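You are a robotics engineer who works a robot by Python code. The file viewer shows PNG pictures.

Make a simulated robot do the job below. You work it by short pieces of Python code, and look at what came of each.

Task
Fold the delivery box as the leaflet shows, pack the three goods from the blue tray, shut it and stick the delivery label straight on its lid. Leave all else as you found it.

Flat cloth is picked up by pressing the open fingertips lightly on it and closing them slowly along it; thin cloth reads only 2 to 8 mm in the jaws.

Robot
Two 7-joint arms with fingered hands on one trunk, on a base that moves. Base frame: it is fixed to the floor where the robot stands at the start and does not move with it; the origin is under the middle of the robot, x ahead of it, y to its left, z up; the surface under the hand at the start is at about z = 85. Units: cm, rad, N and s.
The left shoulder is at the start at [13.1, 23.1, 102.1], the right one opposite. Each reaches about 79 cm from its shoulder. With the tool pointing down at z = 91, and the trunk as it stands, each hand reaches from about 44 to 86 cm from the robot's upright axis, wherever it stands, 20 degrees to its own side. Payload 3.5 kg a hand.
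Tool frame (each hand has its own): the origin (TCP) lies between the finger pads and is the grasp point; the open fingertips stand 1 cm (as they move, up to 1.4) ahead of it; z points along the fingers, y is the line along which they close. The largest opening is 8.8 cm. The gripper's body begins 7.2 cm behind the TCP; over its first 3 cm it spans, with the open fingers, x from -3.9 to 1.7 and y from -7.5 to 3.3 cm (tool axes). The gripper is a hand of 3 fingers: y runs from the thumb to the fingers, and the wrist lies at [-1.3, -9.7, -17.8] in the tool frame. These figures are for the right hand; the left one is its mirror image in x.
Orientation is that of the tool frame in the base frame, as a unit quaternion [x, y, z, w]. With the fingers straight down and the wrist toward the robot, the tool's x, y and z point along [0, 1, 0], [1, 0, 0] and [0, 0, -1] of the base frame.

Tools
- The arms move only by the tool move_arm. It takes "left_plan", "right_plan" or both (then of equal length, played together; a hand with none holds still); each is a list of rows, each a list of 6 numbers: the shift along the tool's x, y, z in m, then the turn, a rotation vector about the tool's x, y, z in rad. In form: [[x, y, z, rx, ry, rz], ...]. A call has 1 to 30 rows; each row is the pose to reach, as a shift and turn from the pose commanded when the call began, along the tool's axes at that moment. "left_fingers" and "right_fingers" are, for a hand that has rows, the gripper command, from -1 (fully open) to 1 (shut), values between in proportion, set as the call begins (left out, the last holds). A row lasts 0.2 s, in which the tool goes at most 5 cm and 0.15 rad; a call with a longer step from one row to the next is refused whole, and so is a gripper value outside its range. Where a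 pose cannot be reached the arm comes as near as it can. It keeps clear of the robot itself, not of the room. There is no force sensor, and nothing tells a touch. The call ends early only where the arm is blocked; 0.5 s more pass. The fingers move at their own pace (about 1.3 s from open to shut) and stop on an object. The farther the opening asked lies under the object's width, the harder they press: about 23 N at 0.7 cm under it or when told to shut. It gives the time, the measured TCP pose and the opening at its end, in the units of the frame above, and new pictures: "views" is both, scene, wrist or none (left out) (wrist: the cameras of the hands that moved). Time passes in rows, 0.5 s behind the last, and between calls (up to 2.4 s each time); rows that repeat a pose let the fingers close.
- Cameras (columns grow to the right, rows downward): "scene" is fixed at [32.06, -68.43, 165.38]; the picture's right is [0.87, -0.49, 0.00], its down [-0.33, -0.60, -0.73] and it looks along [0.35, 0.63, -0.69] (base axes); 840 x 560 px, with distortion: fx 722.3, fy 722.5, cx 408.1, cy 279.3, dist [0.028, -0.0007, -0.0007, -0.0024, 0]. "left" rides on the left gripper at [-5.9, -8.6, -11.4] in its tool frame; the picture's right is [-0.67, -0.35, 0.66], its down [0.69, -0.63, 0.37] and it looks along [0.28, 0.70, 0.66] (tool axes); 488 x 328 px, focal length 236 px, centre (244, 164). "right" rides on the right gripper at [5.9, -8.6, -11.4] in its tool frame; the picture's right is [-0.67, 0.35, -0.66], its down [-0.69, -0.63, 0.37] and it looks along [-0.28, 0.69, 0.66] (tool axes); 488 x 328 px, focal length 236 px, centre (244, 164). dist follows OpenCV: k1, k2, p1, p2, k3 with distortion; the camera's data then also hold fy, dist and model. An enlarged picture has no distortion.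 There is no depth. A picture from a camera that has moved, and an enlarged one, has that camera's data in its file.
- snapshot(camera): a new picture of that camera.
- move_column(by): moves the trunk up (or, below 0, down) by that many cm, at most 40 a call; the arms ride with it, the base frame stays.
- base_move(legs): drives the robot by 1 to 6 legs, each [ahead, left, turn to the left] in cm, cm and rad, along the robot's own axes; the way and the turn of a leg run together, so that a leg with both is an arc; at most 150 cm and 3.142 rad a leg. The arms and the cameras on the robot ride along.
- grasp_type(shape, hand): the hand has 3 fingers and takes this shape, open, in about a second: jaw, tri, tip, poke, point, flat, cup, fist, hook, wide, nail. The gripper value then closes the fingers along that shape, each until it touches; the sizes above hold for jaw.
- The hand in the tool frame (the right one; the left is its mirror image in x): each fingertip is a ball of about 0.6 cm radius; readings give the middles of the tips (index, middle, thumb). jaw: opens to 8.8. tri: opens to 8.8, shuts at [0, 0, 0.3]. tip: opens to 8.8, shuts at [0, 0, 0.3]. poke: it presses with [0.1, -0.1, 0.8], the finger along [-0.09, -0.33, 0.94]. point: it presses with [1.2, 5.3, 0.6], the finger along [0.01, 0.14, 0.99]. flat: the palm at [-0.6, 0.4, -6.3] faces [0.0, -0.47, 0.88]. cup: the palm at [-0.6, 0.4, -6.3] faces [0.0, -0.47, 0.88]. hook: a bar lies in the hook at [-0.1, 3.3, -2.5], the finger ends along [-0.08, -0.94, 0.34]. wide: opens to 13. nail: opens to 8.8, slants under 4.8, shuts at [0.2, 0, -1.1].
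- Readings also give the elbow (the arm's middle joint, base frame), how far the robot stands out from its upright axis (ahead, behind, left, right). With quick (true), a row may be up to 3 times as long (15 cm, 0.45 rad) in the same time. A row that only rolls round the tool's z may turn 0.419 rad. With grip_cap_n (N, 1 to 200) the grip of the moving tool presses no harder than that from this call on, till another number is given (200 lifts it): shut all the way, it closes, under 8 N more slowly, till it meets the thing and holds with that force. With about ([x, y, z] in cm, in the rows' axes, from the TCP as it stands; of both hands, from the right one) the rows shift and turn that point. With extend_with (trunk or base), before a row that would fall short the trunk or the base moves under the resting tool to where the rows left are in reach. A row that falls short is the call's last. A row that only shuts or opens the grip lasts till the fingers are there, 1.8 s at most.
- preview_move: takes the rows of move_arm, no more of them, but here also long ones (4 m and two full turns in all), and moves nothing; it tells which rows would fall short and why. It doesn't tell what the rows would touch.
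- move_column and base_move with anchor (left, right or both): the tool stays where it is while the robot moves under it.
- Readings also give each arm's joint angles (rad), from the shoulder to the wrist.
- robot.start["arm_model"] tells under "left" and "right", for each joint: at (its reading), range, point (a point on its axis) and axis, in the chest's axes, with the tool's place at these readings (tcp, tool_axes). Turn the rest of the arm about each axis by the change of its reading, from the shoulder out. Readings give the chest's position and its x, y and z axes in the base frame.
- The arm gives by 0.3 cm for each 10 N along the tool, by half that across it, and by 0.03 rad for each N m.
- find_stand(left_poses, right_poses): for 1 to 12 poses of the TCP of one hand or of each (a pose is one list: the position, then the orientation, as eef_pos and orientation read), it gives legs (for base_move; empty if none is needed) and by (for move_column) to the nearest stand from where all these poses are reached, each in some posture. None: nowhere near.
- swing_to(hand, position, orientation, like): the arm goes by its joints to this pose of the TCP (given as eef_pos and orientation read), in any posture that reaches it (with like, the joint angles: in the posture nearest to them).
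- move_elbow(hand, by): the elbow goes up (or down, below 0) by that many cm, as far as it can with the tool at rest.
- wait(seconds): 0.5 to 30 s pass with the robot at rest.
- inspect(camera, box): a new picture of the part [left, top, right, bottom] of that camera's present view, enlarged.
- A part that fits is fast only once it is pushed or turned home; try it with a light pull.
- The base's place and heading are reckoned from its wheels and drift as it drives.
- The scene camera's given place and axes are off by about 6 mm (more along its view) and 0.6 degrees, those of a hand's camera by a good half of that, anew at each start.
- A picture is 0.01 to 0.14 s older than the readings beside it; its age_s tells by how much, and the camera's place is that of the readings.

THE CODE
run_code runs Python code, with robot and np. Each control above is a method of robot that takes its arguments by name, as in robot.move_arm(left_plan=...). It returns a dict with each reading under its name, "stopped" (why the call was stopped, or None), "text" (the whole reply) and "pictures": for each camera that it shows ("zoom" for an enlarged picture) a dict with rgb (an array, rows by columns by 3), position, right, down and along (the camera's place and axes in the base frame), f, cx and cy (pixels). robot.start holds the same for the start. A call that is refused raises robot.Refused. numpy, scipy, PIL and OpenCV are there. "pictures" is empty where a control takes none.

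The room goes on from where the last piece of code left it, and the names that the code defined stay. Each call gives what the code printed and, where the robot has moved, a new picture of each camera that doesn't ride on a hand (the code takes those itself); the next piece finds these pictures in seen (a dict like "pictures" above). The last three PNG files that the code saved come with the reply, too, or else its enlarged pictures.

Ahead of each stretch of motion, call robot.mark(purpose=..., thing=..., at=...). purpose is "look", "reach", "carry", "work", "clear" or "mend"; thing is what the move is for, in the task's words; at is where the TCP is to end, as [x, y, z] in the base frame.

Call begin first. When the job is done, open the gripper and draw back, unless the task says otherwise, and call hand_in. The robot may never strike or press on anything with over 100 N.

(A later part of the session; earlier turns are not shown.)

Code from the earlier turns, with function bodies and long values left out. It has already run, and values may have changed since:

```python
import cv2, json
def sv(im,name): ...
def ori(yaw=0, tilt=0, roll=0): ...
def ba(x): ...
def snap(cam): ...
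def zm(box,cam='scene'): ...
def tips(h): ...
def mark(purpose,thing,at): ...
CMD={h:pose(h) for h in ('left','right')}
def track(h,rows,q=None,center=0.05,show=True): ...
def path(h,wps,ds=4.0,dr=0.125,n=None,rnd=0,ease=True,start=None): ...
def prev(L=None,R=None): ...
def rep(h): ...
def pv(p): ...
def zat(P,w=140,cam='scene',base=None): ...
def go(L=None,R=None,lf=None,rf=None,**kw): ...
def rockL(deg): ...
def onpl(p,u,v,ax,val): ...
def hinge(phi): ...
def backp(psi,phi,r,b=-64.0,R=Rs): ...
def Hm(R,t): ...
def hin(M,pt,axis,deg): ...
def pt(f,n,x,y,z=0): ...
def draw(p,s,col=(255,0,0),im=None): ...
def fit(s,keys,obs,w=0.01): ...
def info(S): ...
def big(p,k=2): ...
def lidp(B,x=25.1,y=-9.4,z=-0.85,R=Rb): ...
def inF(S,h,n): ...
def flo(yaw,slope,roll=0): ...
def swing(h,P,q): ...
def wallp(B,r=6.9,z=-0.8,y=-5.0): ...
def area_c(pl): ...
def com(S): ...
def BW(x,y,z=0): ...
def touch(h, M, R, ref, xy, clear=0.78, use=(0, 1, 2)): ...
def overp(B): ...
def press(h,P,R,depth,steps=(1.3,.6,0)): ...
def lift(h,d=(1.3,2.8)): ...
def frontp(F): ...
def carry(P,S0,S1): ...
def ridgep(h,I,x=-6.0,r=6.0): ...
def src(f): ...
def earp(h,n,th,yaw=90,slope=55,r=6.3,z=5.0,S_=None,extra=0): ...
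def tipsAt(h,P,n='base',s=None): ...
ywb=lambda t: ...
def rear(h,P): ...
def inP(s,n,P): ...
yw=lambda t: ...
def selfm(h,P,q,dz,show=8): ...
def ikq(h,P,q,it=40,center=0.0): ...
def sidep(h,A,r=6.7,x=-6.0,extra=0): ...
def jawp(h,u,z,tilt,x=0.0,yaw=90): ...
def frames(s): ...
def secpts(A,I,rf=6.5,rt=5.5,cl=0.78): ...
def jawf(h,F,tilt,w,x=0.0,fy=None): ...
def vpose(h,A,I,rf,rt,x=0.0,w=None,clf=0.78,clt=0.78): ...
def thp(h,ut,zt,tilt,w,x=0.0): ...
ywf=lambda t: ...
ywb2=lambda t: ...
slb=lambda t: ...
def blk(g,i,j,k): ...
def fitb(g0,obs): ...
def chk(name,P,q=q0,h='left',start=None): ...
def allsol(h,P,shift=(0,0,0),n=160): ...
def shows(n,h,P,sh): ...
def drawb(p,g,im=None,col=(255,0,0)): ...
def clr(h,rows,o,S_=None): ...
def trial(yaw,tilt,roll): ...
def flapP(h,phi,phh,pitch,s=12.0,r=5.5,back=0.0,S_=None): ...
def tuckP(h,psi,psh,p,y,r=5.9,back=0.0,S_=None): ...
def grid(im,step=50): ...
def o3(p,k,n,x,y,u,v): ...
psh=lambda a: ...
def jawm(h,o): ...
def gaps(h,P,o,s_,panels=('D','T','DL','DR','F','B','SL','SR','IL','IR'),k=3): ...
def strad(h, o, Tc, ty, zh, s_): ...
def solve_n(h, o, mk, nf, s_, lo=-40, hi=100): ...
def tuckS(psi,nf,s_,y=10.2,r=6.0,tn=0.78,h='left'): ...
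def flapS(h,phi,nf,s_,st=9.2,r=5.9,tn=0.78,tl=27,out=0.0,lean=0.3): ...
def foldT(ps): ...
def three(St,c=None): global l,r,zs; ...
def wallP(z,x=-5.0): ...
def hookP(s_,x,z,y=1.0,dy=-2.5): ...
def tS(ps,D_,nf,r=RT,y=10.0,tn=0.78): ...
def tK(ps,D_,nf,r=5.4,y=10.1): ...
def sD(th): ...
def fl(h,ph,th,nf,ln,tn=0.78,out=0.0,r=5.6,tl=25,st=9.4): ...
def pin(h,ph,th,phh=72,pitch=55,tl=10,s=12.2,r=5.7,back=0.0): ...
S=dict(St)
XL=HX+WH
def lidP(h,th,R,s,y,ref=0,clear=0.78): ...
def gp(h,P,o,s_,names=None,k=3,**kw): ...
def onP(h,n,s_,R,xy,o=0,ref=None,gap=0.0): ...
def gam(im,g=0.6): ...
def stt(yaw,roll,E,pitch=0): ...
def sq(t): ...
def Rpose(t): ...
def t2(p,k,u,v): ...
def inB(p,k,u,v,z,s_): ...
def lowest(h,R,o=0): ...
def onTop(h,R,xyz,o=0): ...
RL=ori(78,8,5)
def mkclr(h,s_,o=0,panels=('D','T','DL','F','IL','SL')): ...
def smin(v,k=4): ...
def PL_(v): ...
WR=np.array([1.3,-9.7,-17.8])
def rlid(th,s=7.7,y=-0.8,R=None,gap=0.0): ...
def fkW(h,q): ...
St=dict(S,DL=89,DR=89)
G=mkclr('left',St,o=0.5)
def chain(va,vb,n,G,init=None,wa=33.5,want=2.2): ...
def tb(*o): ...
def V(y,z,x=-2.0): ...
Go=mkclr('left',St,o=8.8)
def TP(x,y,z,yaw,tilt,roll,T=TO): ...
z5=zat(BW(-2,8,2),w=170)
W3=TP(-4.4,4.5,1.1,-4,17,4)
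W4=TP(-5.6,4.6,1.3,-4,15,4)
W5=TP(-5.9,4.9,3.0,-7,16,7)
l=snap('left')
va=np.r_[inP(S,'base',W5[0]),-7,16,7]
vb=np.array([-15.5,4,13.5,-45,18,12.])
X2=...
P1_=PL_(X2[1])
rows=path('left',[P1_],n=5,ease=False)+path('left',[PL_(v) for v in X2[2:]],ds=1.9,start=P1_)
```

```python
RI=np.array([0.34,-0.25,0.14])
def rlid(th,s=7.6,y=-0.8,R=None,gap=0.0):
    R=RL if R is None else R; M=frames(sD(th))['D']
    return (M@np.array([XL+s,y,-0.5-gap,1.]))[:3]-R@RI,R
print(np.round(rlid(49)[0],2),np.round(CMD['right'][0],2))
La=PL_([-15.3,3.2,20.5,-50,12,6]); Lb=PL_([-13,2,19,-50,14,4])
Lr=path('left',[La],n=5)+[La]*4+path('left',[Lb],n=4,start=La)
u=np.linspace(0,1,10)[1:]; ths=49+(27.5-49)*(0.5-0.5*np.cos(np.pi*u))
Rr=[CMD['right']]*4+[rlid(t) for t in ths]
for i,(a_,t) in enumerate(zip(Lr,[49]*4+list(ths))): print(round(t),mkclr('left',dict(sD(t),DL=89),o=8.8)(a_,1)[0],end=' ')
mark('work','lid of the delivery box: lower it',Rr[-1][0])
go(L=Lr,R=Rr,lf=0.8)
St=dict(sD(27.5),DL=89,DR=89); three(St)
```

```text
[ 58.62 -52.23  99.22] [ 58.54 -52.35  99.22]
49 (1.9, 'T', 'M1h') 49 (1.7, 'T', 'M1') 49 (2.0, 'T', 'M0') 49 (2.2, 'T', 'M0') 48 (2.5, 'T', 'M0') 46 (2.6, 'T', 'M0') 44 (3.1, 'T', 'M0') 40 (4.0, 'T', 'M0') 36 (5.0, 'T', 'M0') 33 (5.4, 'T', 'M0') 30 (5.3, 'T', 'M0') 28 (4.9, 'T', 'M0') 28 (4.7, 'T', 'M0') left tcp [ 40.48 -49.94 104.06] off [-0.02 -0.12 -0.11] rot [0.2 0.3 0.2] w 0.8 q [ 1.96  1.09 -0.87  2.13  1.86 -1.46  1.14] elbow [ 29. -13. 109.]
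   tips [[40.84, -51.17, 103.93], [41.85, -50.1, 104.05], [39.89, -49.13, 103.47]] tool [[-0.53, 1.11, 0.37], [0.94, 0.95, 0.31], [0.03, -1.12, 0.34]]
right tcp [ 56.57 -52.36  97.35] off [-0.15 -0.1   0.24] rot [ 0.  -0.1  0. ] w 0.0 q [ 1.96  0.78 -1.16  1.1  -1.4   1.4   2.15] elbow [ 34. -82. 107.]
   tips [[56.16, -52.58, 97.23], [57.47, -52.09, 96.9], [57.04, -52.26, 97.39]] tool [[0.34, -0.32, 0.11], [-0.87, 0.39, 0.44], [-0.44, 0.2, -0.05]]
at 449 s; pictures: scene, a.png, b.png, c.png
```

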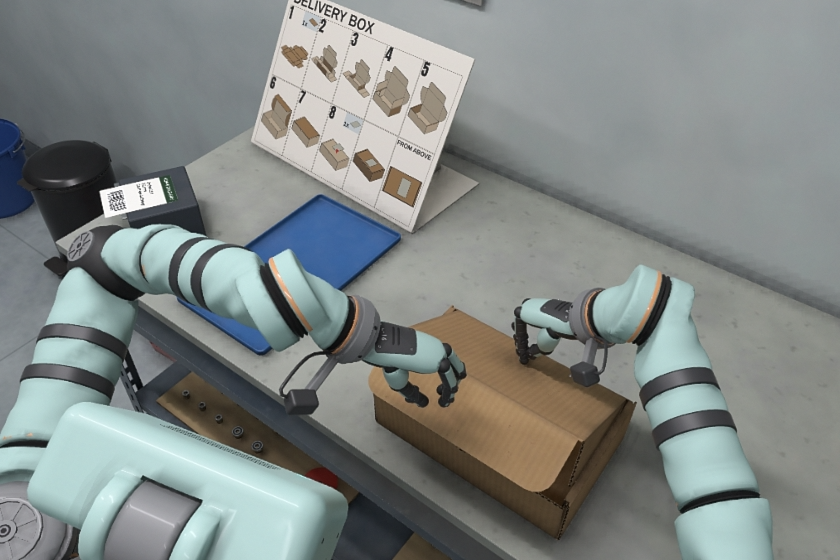

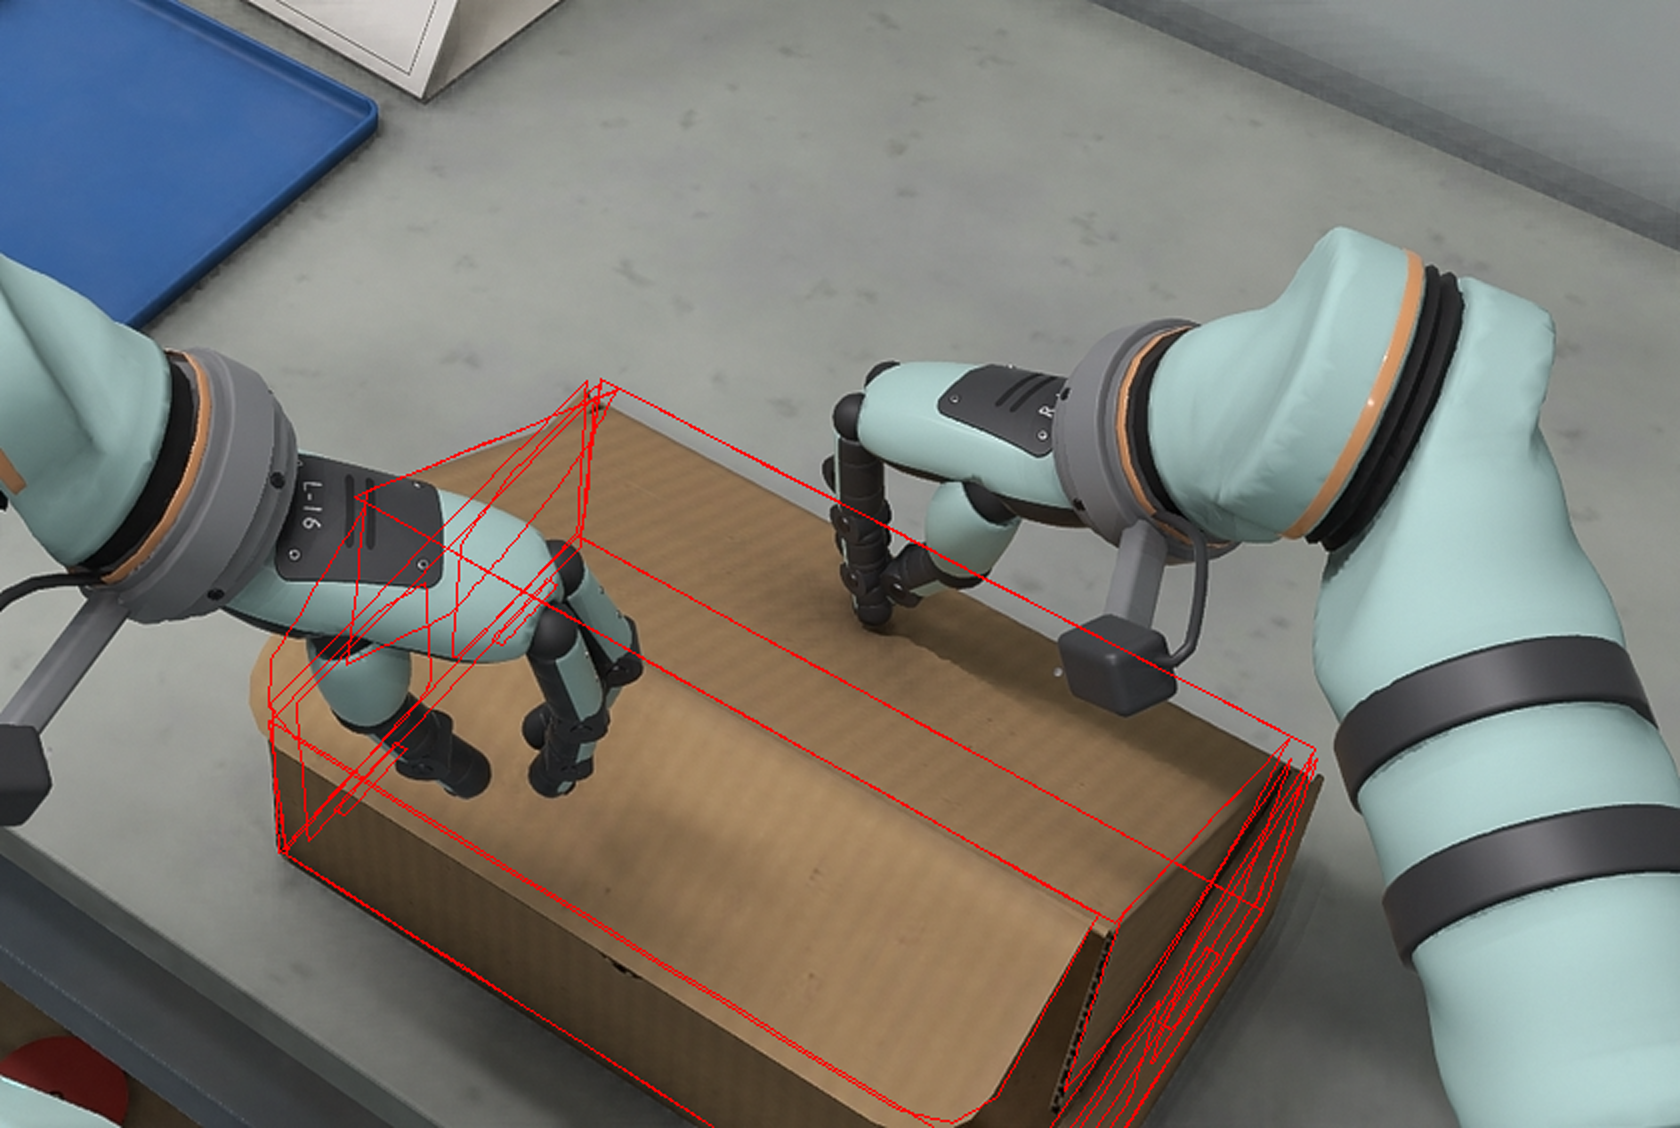

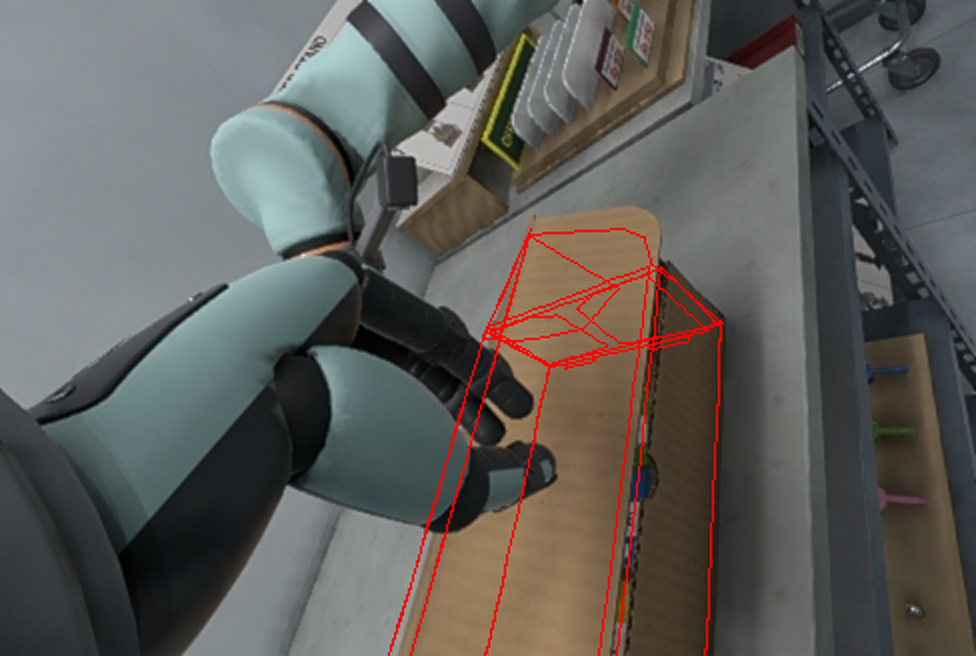

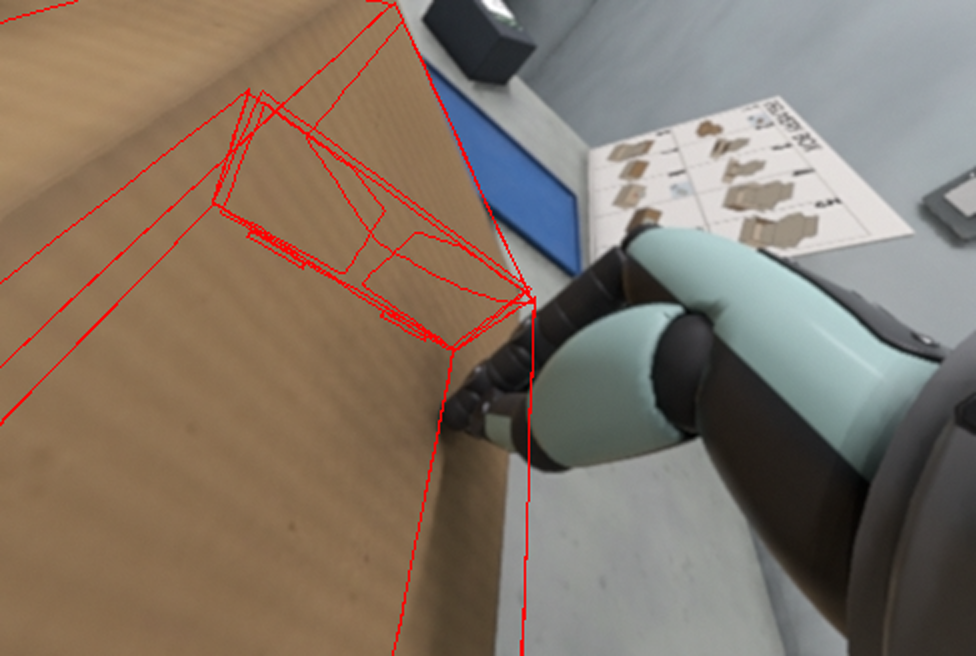

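```python
zs=zat(BW(-2,-2,8),w=360); sv(cv2.resize(gam(zs['rgb'],.75),None,fx=2,fy=2,interpolation=cv2.INTER_CUBIC),'a.png')
l=snap('left'); sv(cv2.resize(gam(l['rgb'],.75),None,fx=3,fy=3,interpolation=cv2.INTER_CUBIC),'b.png')
r=snap('right'); sv(cv2.resize(gam(r['rgb'],.75),None,fx=3,fy=3,interpolation=cv2.INTER_CUBIC),'c.png')
```

```text
at 449 s; pictures: a.png, b.png, c.png
```

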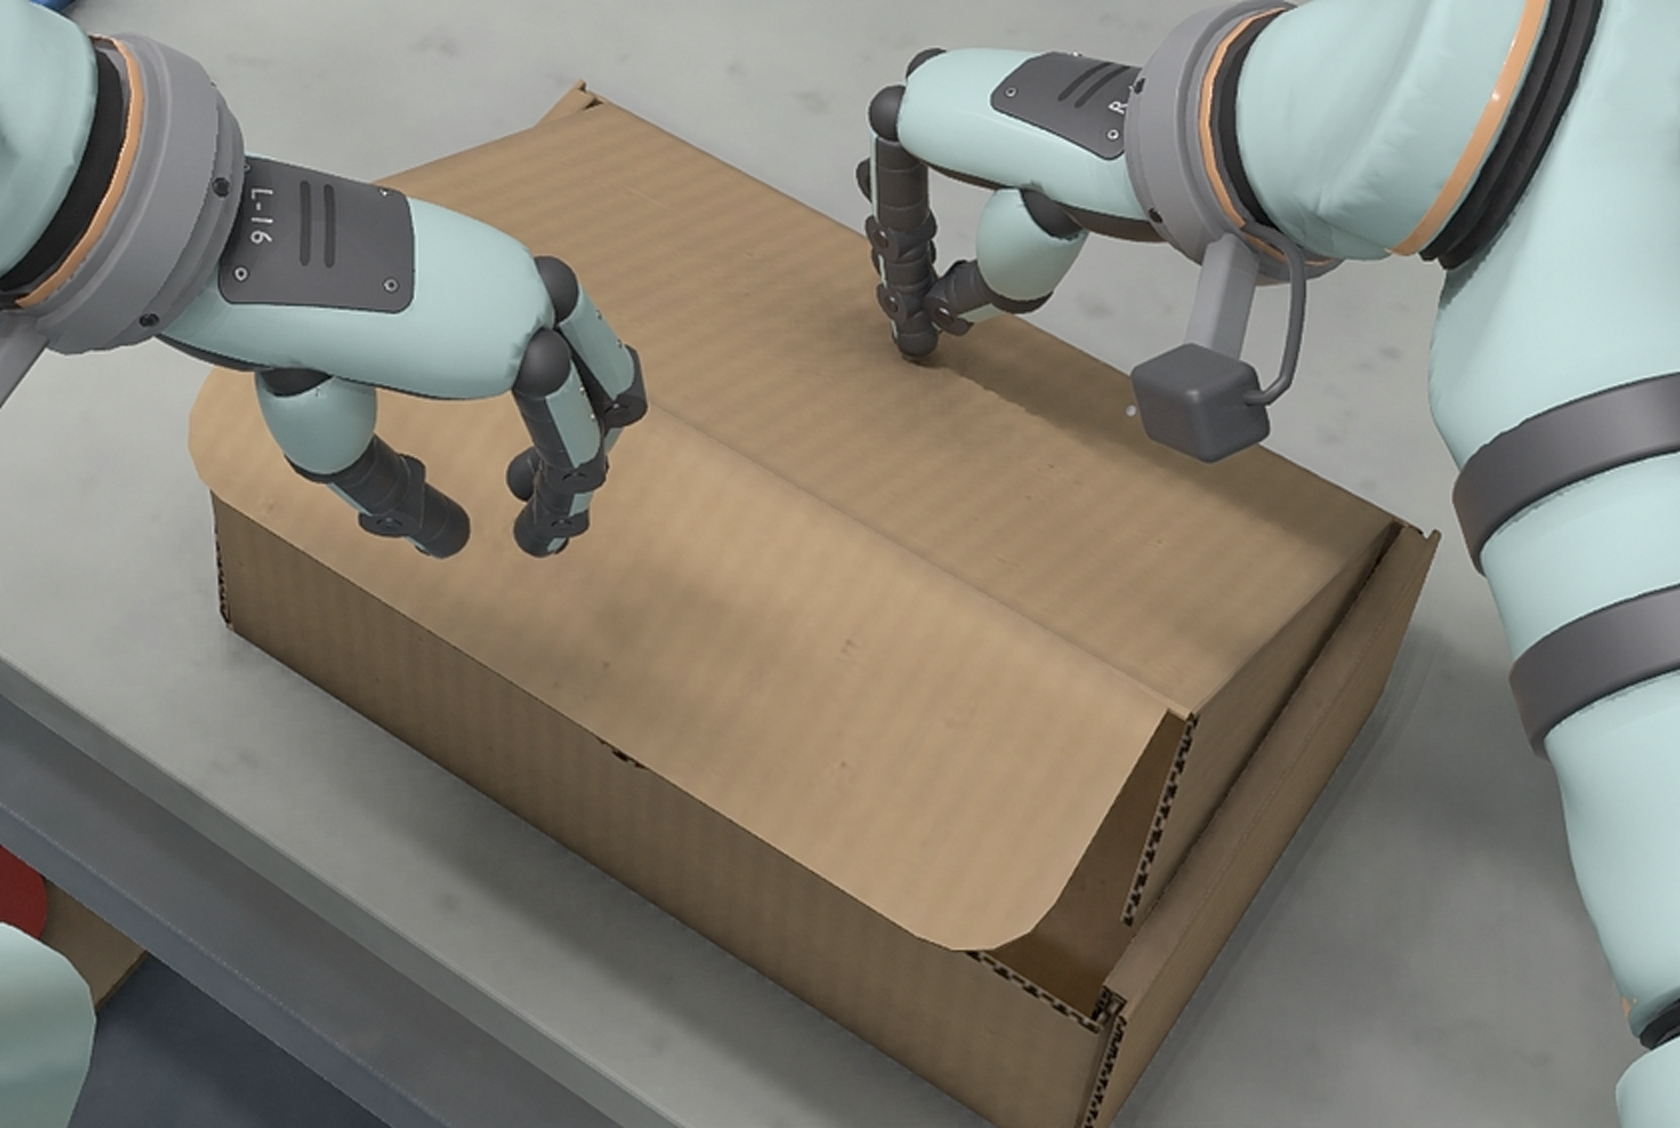

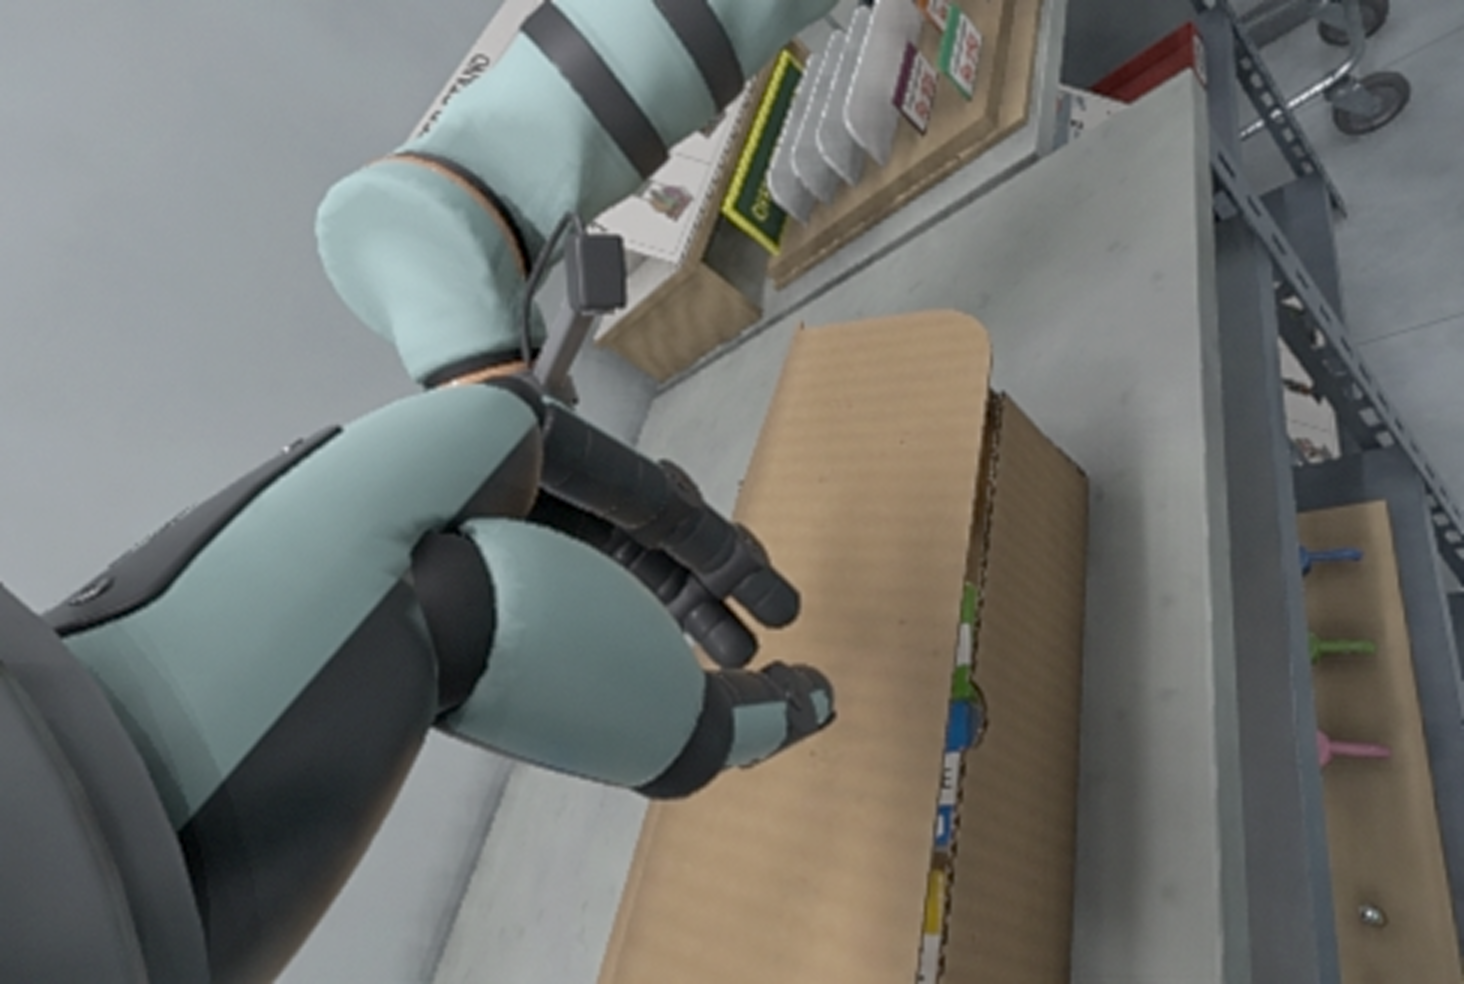

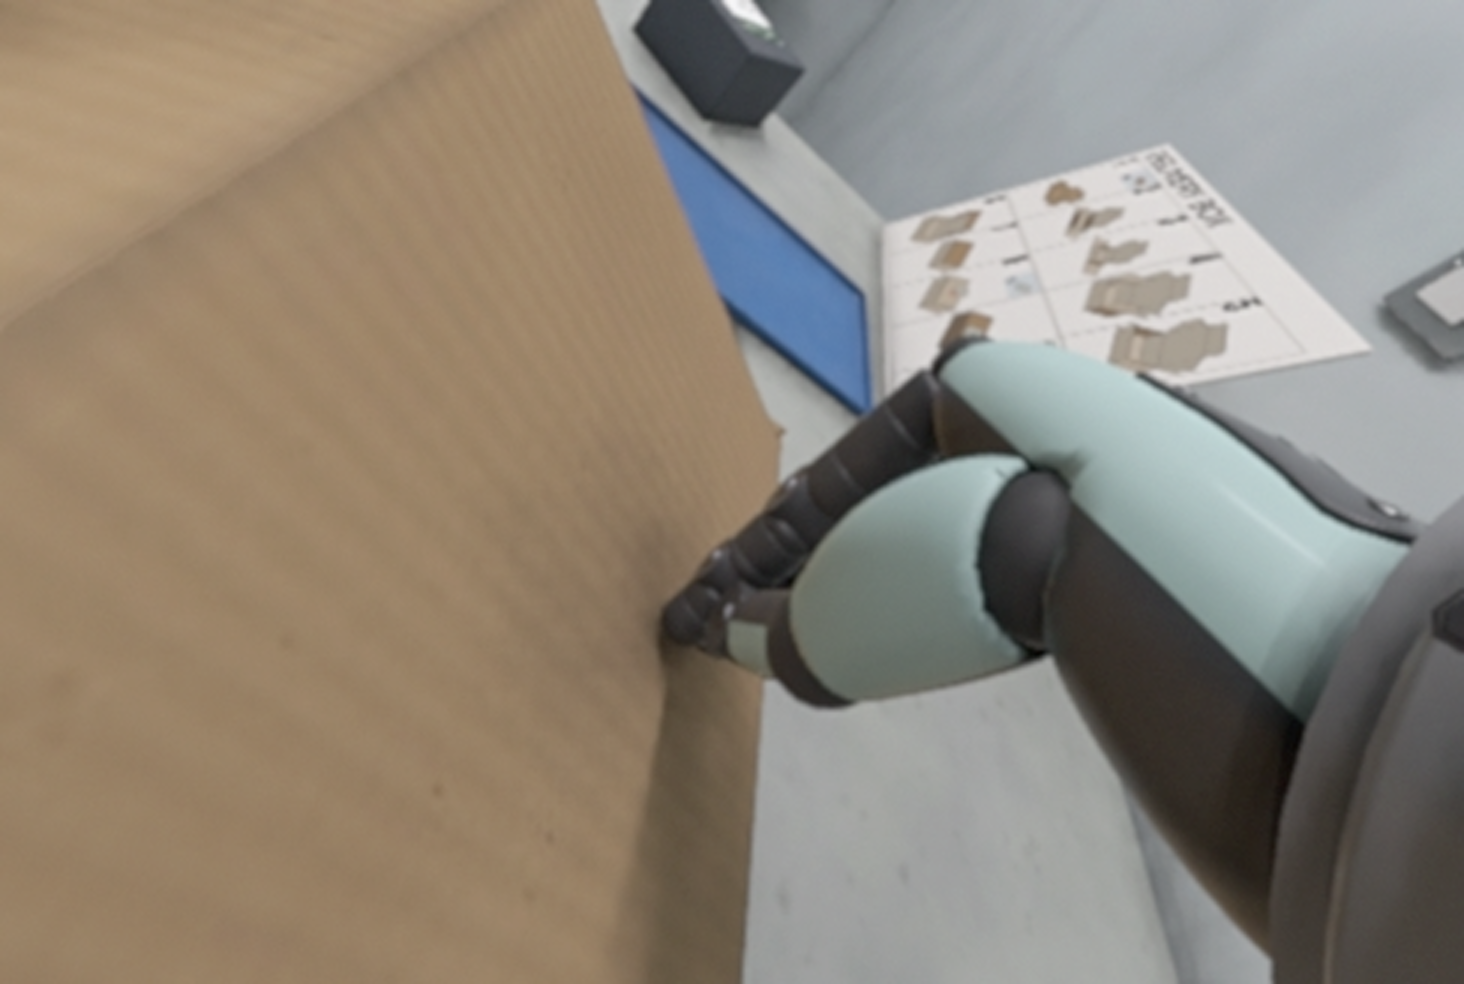

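```python
obs=[o3(zs,2,'SL',8.8,21.65,582,82),o3(zs,2,'SL',-8.8,13.6,228,626),o3(zs,2,'SR',8.8,-13.6,1383,690),o3(zs,2,'F',-16.57,-13.35,1110,1032),
o3(zs,2,'D',16.57,12.55,597,102),o3(zs,2,'D',16.57,-12.55,1397,521),o3(zs,2,'D',33.47,-12.55,1192,717),o3(zs,2,'T',33.47,-12.1,1169,711),
o3(zs,2,'T',40.55,-10,920,941),o3(zs,2,'T',38.9,-12.1,1050,912),o3(zs,2,'T',40.55,10,222,498),
o3(l,3,'T',33.47,-12.1,803,329),o3(l,3,'T',40.55,-10,990,358),o3(l,3,'T',38.9,-12.1,950,310),o3(l,3,'F',-16.57,-13.35,1000,393),o3(l,3,'SR',-8.8,-13.6,1088,476),o3(r,3,'D',16.57,12.55,779,445)]
S3=fit(dict(S,B=92,D=58),['a','b','yaw','B','D','T','F'],obs); print('theta',180-S3['B']-S3['D'])
f=frames(S3); Bi=np.linalg.inv(f['base'])
for nm,p_ in (('hinge',pt(f,'D',16.57,0)),('crease',pt(f,'D',33.47,0)),('tip',pt(f,'T',40.55,0)),('front top',pt(f,'F',-16.57,0))): print(nm,np.round((Bi@np.r_[p_,1])[:3],2))
print('R index',inP(S3,'D',tips('right')[0]))
St=dict(S3,DL=89,DR=89)
sv(cv2.resize(draw(zs,St),None,fx=2,fy=2,interpolation=cv2.INTER_CUBIC),'a.png'); sv(cv2.resize(draw(l,St),None,fx=2,fy=2,interpolation=cv2.INTER_CUBIC),'b.png')
```

```text
{'a': 53.39, 'b': -51.86, 'yaw': 0.8, 'B': 93.95, 'D': 56.21, 'T': 55.37, 'F': 84.83} res mm [1.8 1.  2.2 1.7 2.7 1.7 1.2 0.8 2.3 3.  0.8 0.9 1.2 1.9 0.8 2.8 0.6]
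theta 29.836065830744467
hinge [ 8.16 -0.    7.85]
crease [-6.5   0.   16.26]
tip [-12.89  -0.    13.21]
front top [-9.41  0.    7.84]
R index [23.3 -0.8 -1. ]
at 449 s; pictures: a.png, b.png
```

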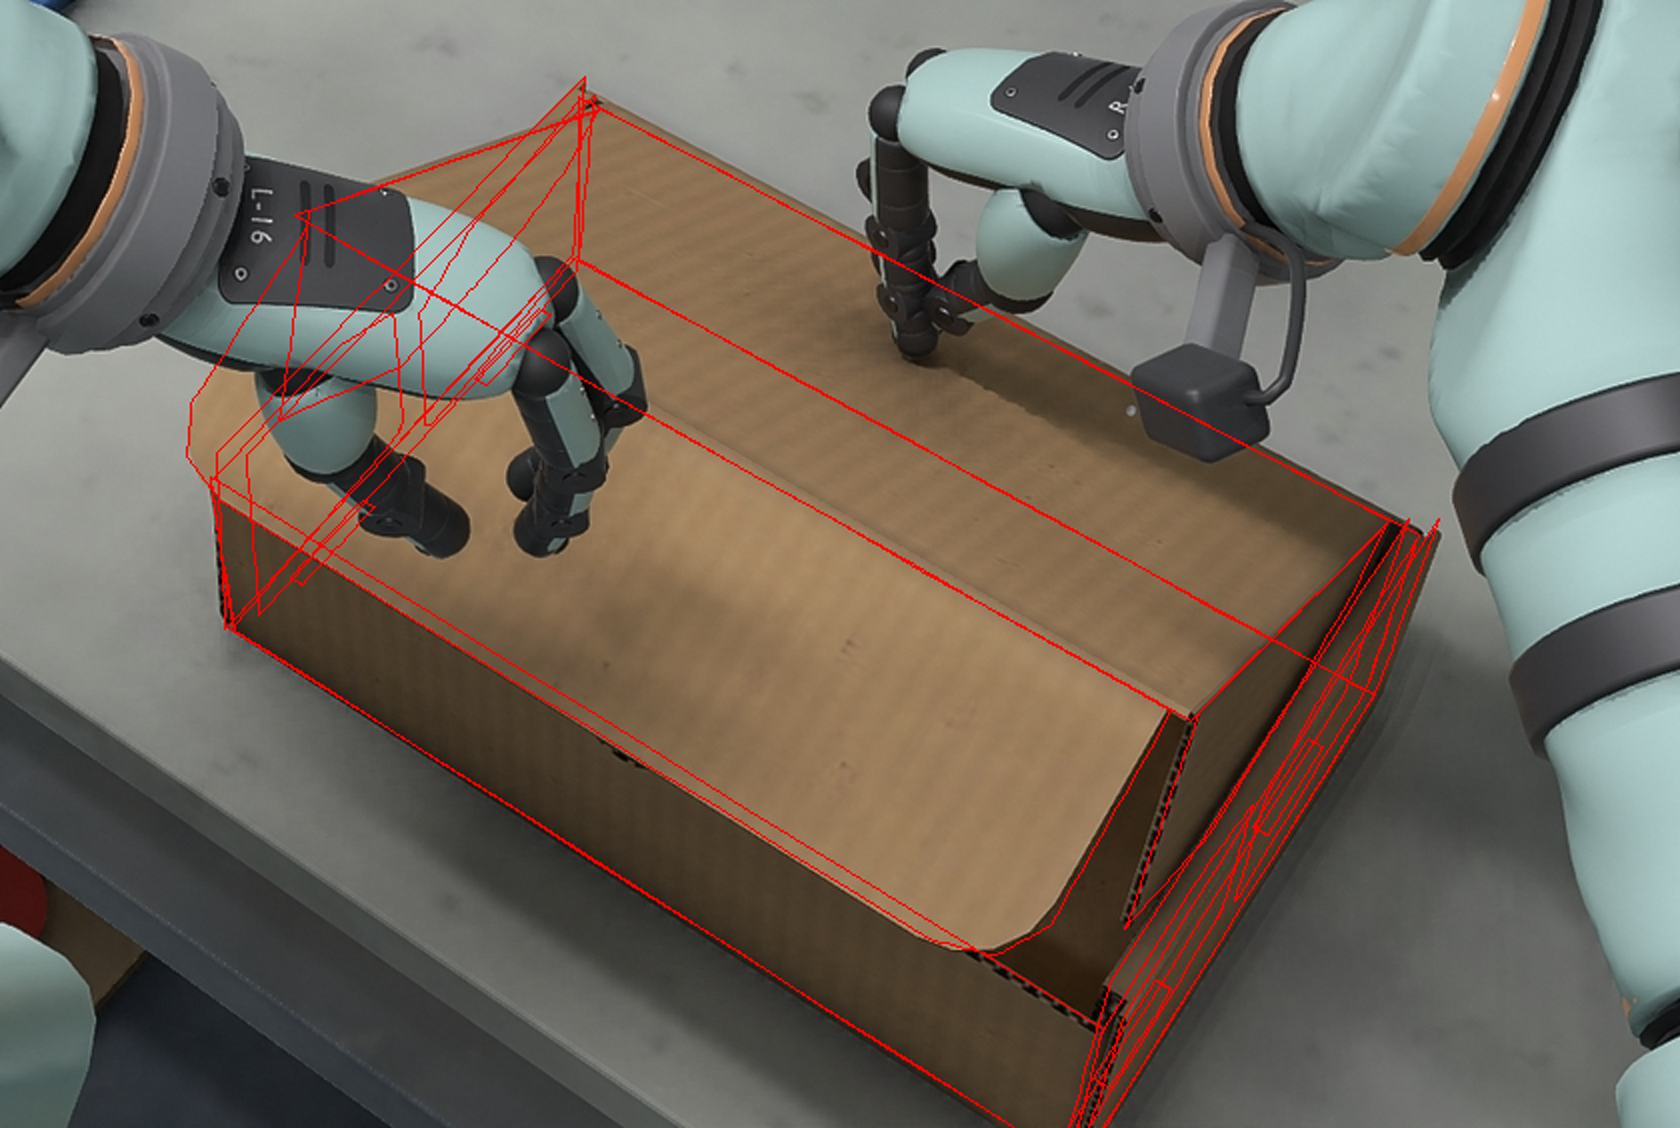

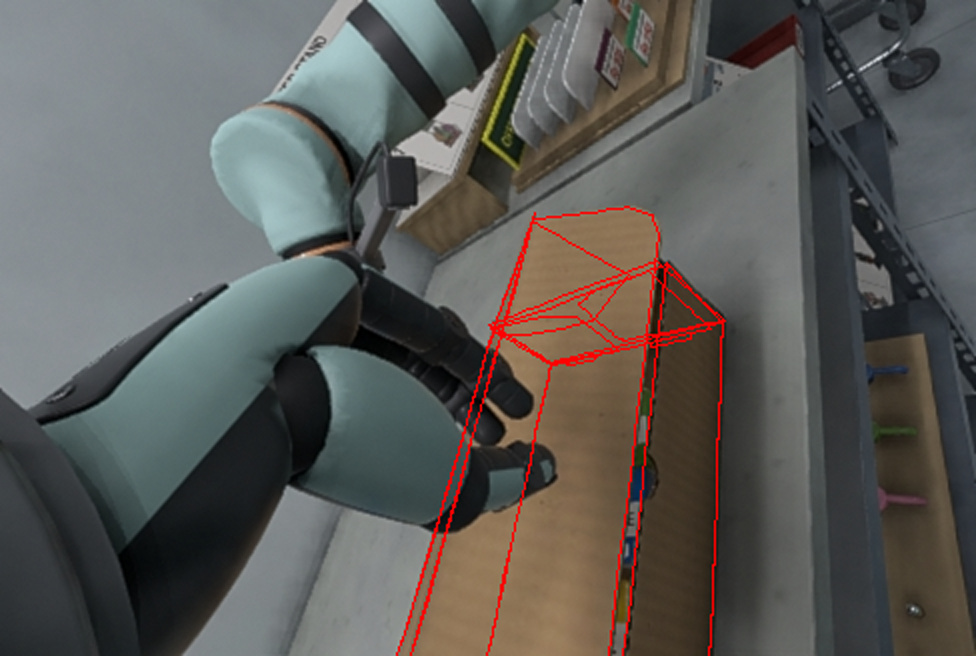

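```python
S.update({k:S3[k] for k in('a','b','yaw','B','D','T','F')})
LM=np.array([0.92,0.35,0.35]); RT=ori(-50,13,4)
def st3(B,th,psi): return dict(S,B=B,D=180-B-th,T=psi,DL=89,DR=89)
def ltk(s_,r_=5.0,y=0.6,gap=0.0,R=None):
    R=RT if R is None else R
    return (frames(s_)['T']@np.array([33.47+r_,y,-0.72-gap,1.]))[:3]-R@LM,R
Sa=st3(94,29.8,55.4); Sb=st3(87.5,26.6,99)
def mixs(t):
    k=np.clip((t-0.3)/0.6,0,1); return st3(94+(87.5-94)*k,29.8+(26.6-29.8)*k,55.4+(99-55.4)*t)
rows=path('left',[ltk(Sa,gap=0.4)],ds=1.5)+[ltk(mixs(t)) for t in (0.02,.12,.25,.38,.51,.64,.76,.87,.95,1)]
for x in rows[-10::3]: print(np.round(inP(S,'base',x[0]),1))
print(gp('left',rows[-1],0,Sb,k=5)); o=track('left',rows,show=5)
mark('work','tuck of the lid: bend it in',rows[-1][0])
go(L=rows,lf=1); rep('right')
St=Sb; three(St,c=BW(-2,-1,10))
```

```text
[-12.3   0.3  14.9]
[-11.6   0.3  13.5]
[-10.2   0.3  11.8]
[-9.3  0.3 11.1]
[(-0.1, 'T', 'M0'), (0.1, 'T', 'M1'), (0.6, 'T', 'M1h'), (0.8, 'T', 'I0'), (1.0, 'T', 'M2')]
0 [ 1.94  1.07 -0.88  2.13  1.83 -1.45  1.13] err 0.00 elbow [ 30. -13. 109.] wrist [ 32. -40. 118.]
5 [ 1.88  1.02 -0.93  2.15  1.7  -1.42  1.16] err 0.00 elbow [ 31. -14. 107.] wrist [ 33. -41. 115.]
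10 [ 1.81  0.99 -0.95  2.12  1.61 -1.37  1.1 ] err 0.00 elbow [ 32. -14. 105.] wrist [ 35. -41. 112.]
13 [ 1.79  0.99 -0.95  2.09  1.59 -1.35  1.07] err 0.00 elbow [ 32. -14. 104.] wrist [ 36. -41. 111.]
left tcp [ 43.77 -51.77  96.31] off [-0.36 -0.12  0.06] rot [-0.2 -0.1 -0. ] w 0.02 q [ 1.79  0.99 -0.94  2.11  1.59 -1.36  1.09] elbow [ 32. -14. 104.]
   tips [[43.33, -52.29, 95.96], [44.48, -51.36, 96.17], [43.76, -51.73, 96.2]] tool [[-0.69, 0.04, 0.32], [0.8, 0.09, 0.22], [0.01, -0.06, 0.1]]
right tcp [ 56.44 -52.42  97.1 ] off [-0.28 -0.16 -0.01] rot [-0.1  0.   0.3] w 0.0 q [ 1.96  0.78 -1.16  1.11 -1.4   1.39  2.15] elbow [ 34. -82. 107.]
   tips [[56.04, -52.64, 96.98], [57.35, -52.15, 96.64], [56.92, -52.32, 97.14]] tool [[0.34, -0.32, 0.11], [-0.87, 0.39, 0.44], [-0.44, 0.2, -0.05]]
at 452 s; pictures: scene, a.png, b.png, c.png
```

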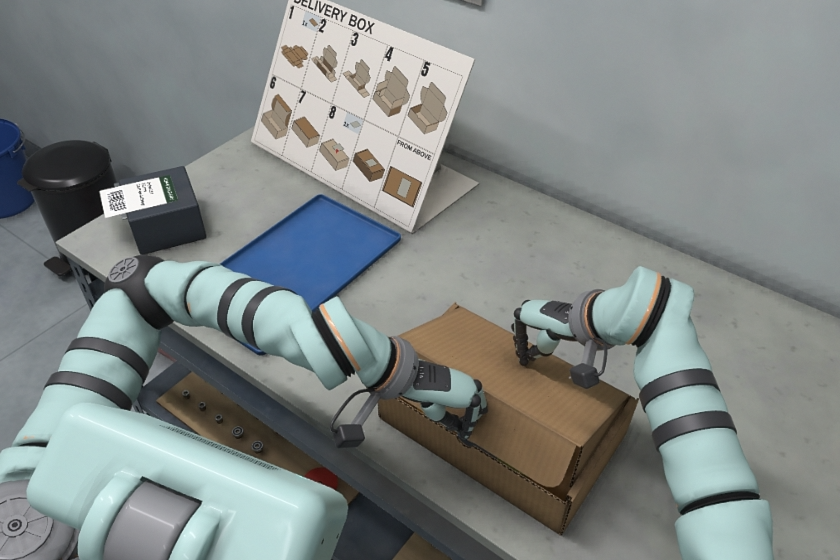

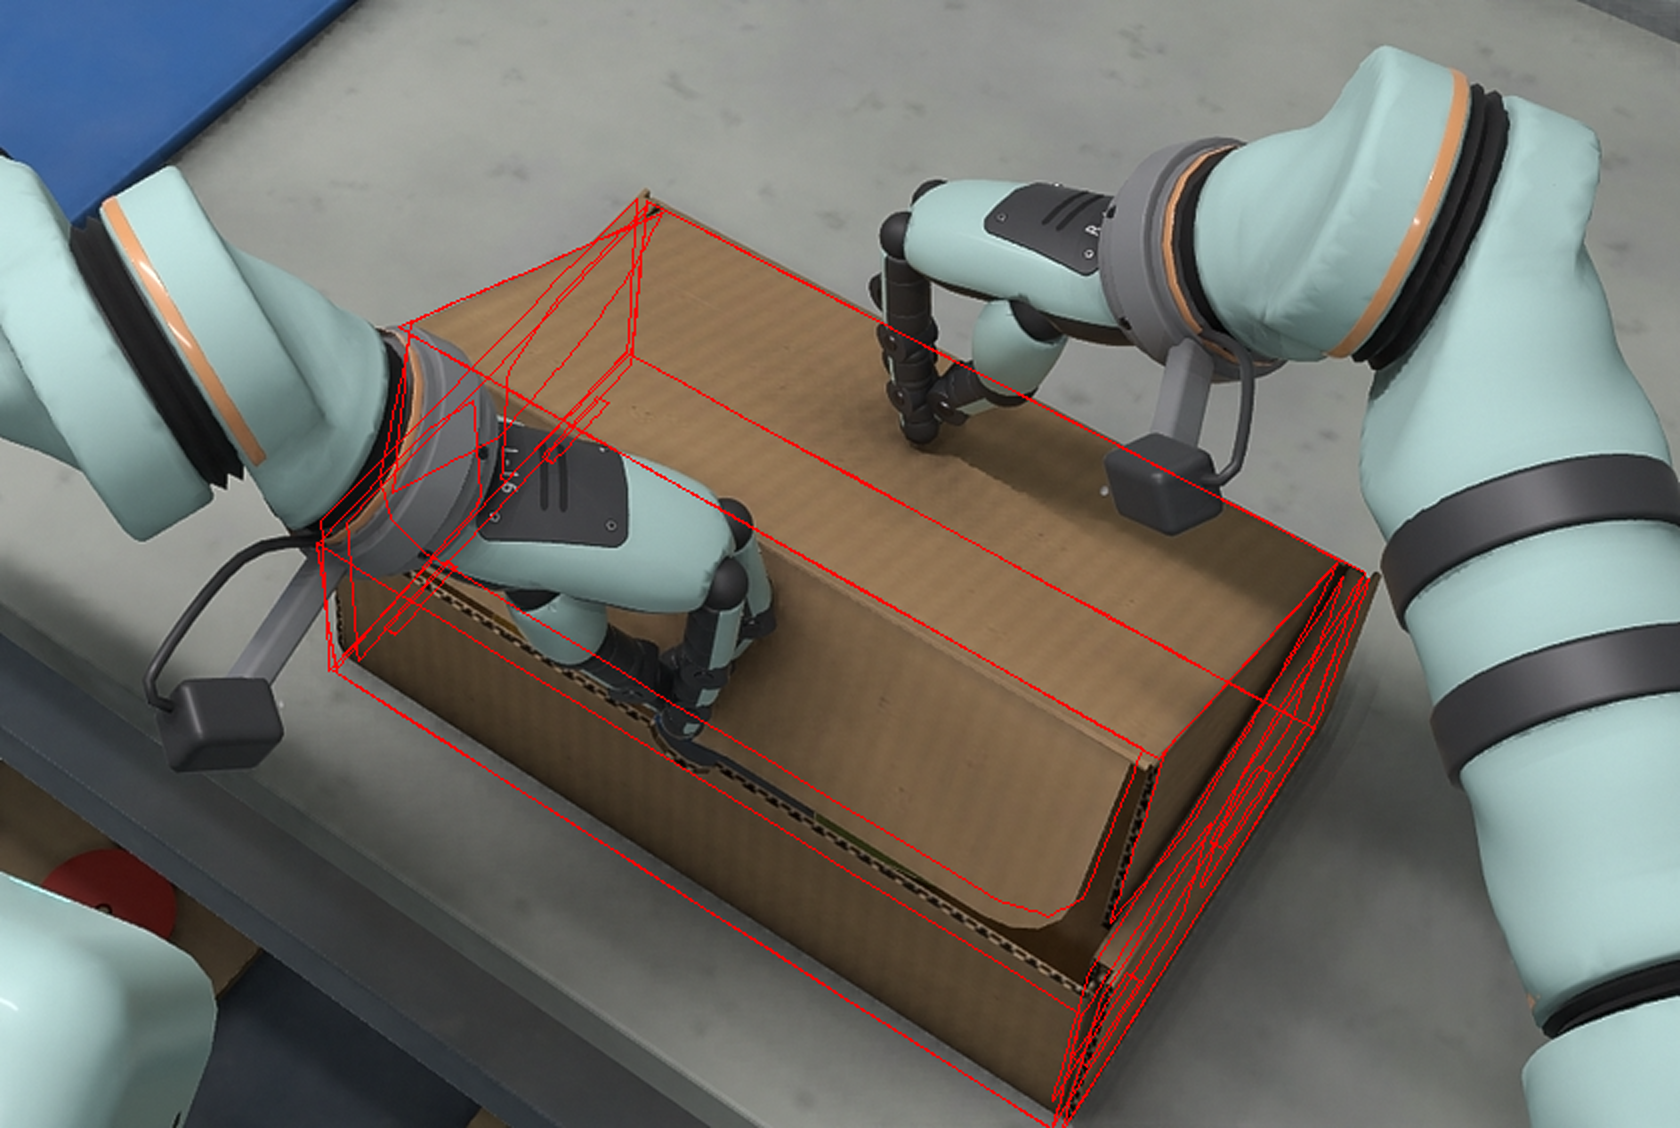

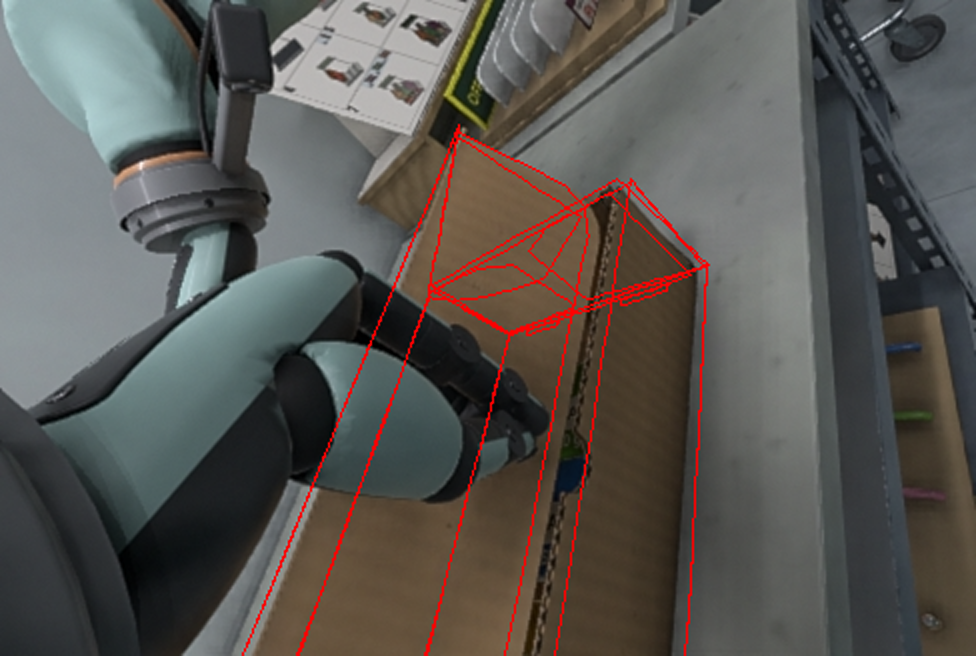

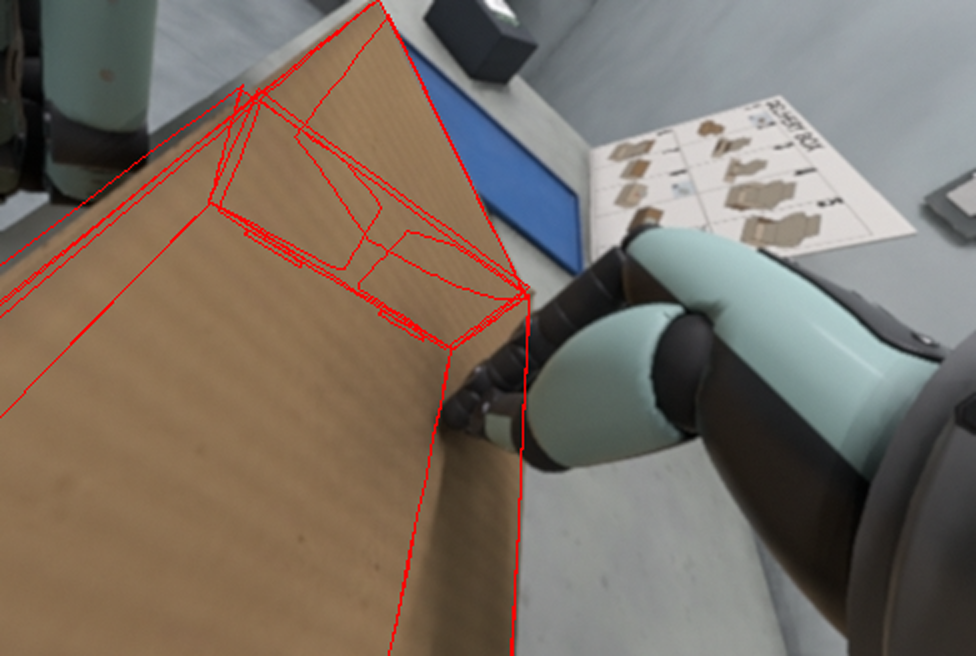

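```python
zs=zat(BW(-4,-4,8),w=330); sv(cv2.resize(gam(zs['rgb'],.7),None,fx=2,fy=2,interpolation=cv2.INTER_CUBIC),'a.png')
l=snap('left'); zl=zm([190,50,400,260],'left'); sv(cv2.resize(gam(zl['rgb'],.6),None,fx=3,fy=3,interpolation=cv2.INTER_CUBIC),'b.png')
```

```text
at 452 s; pictures: a.png, b.png
```

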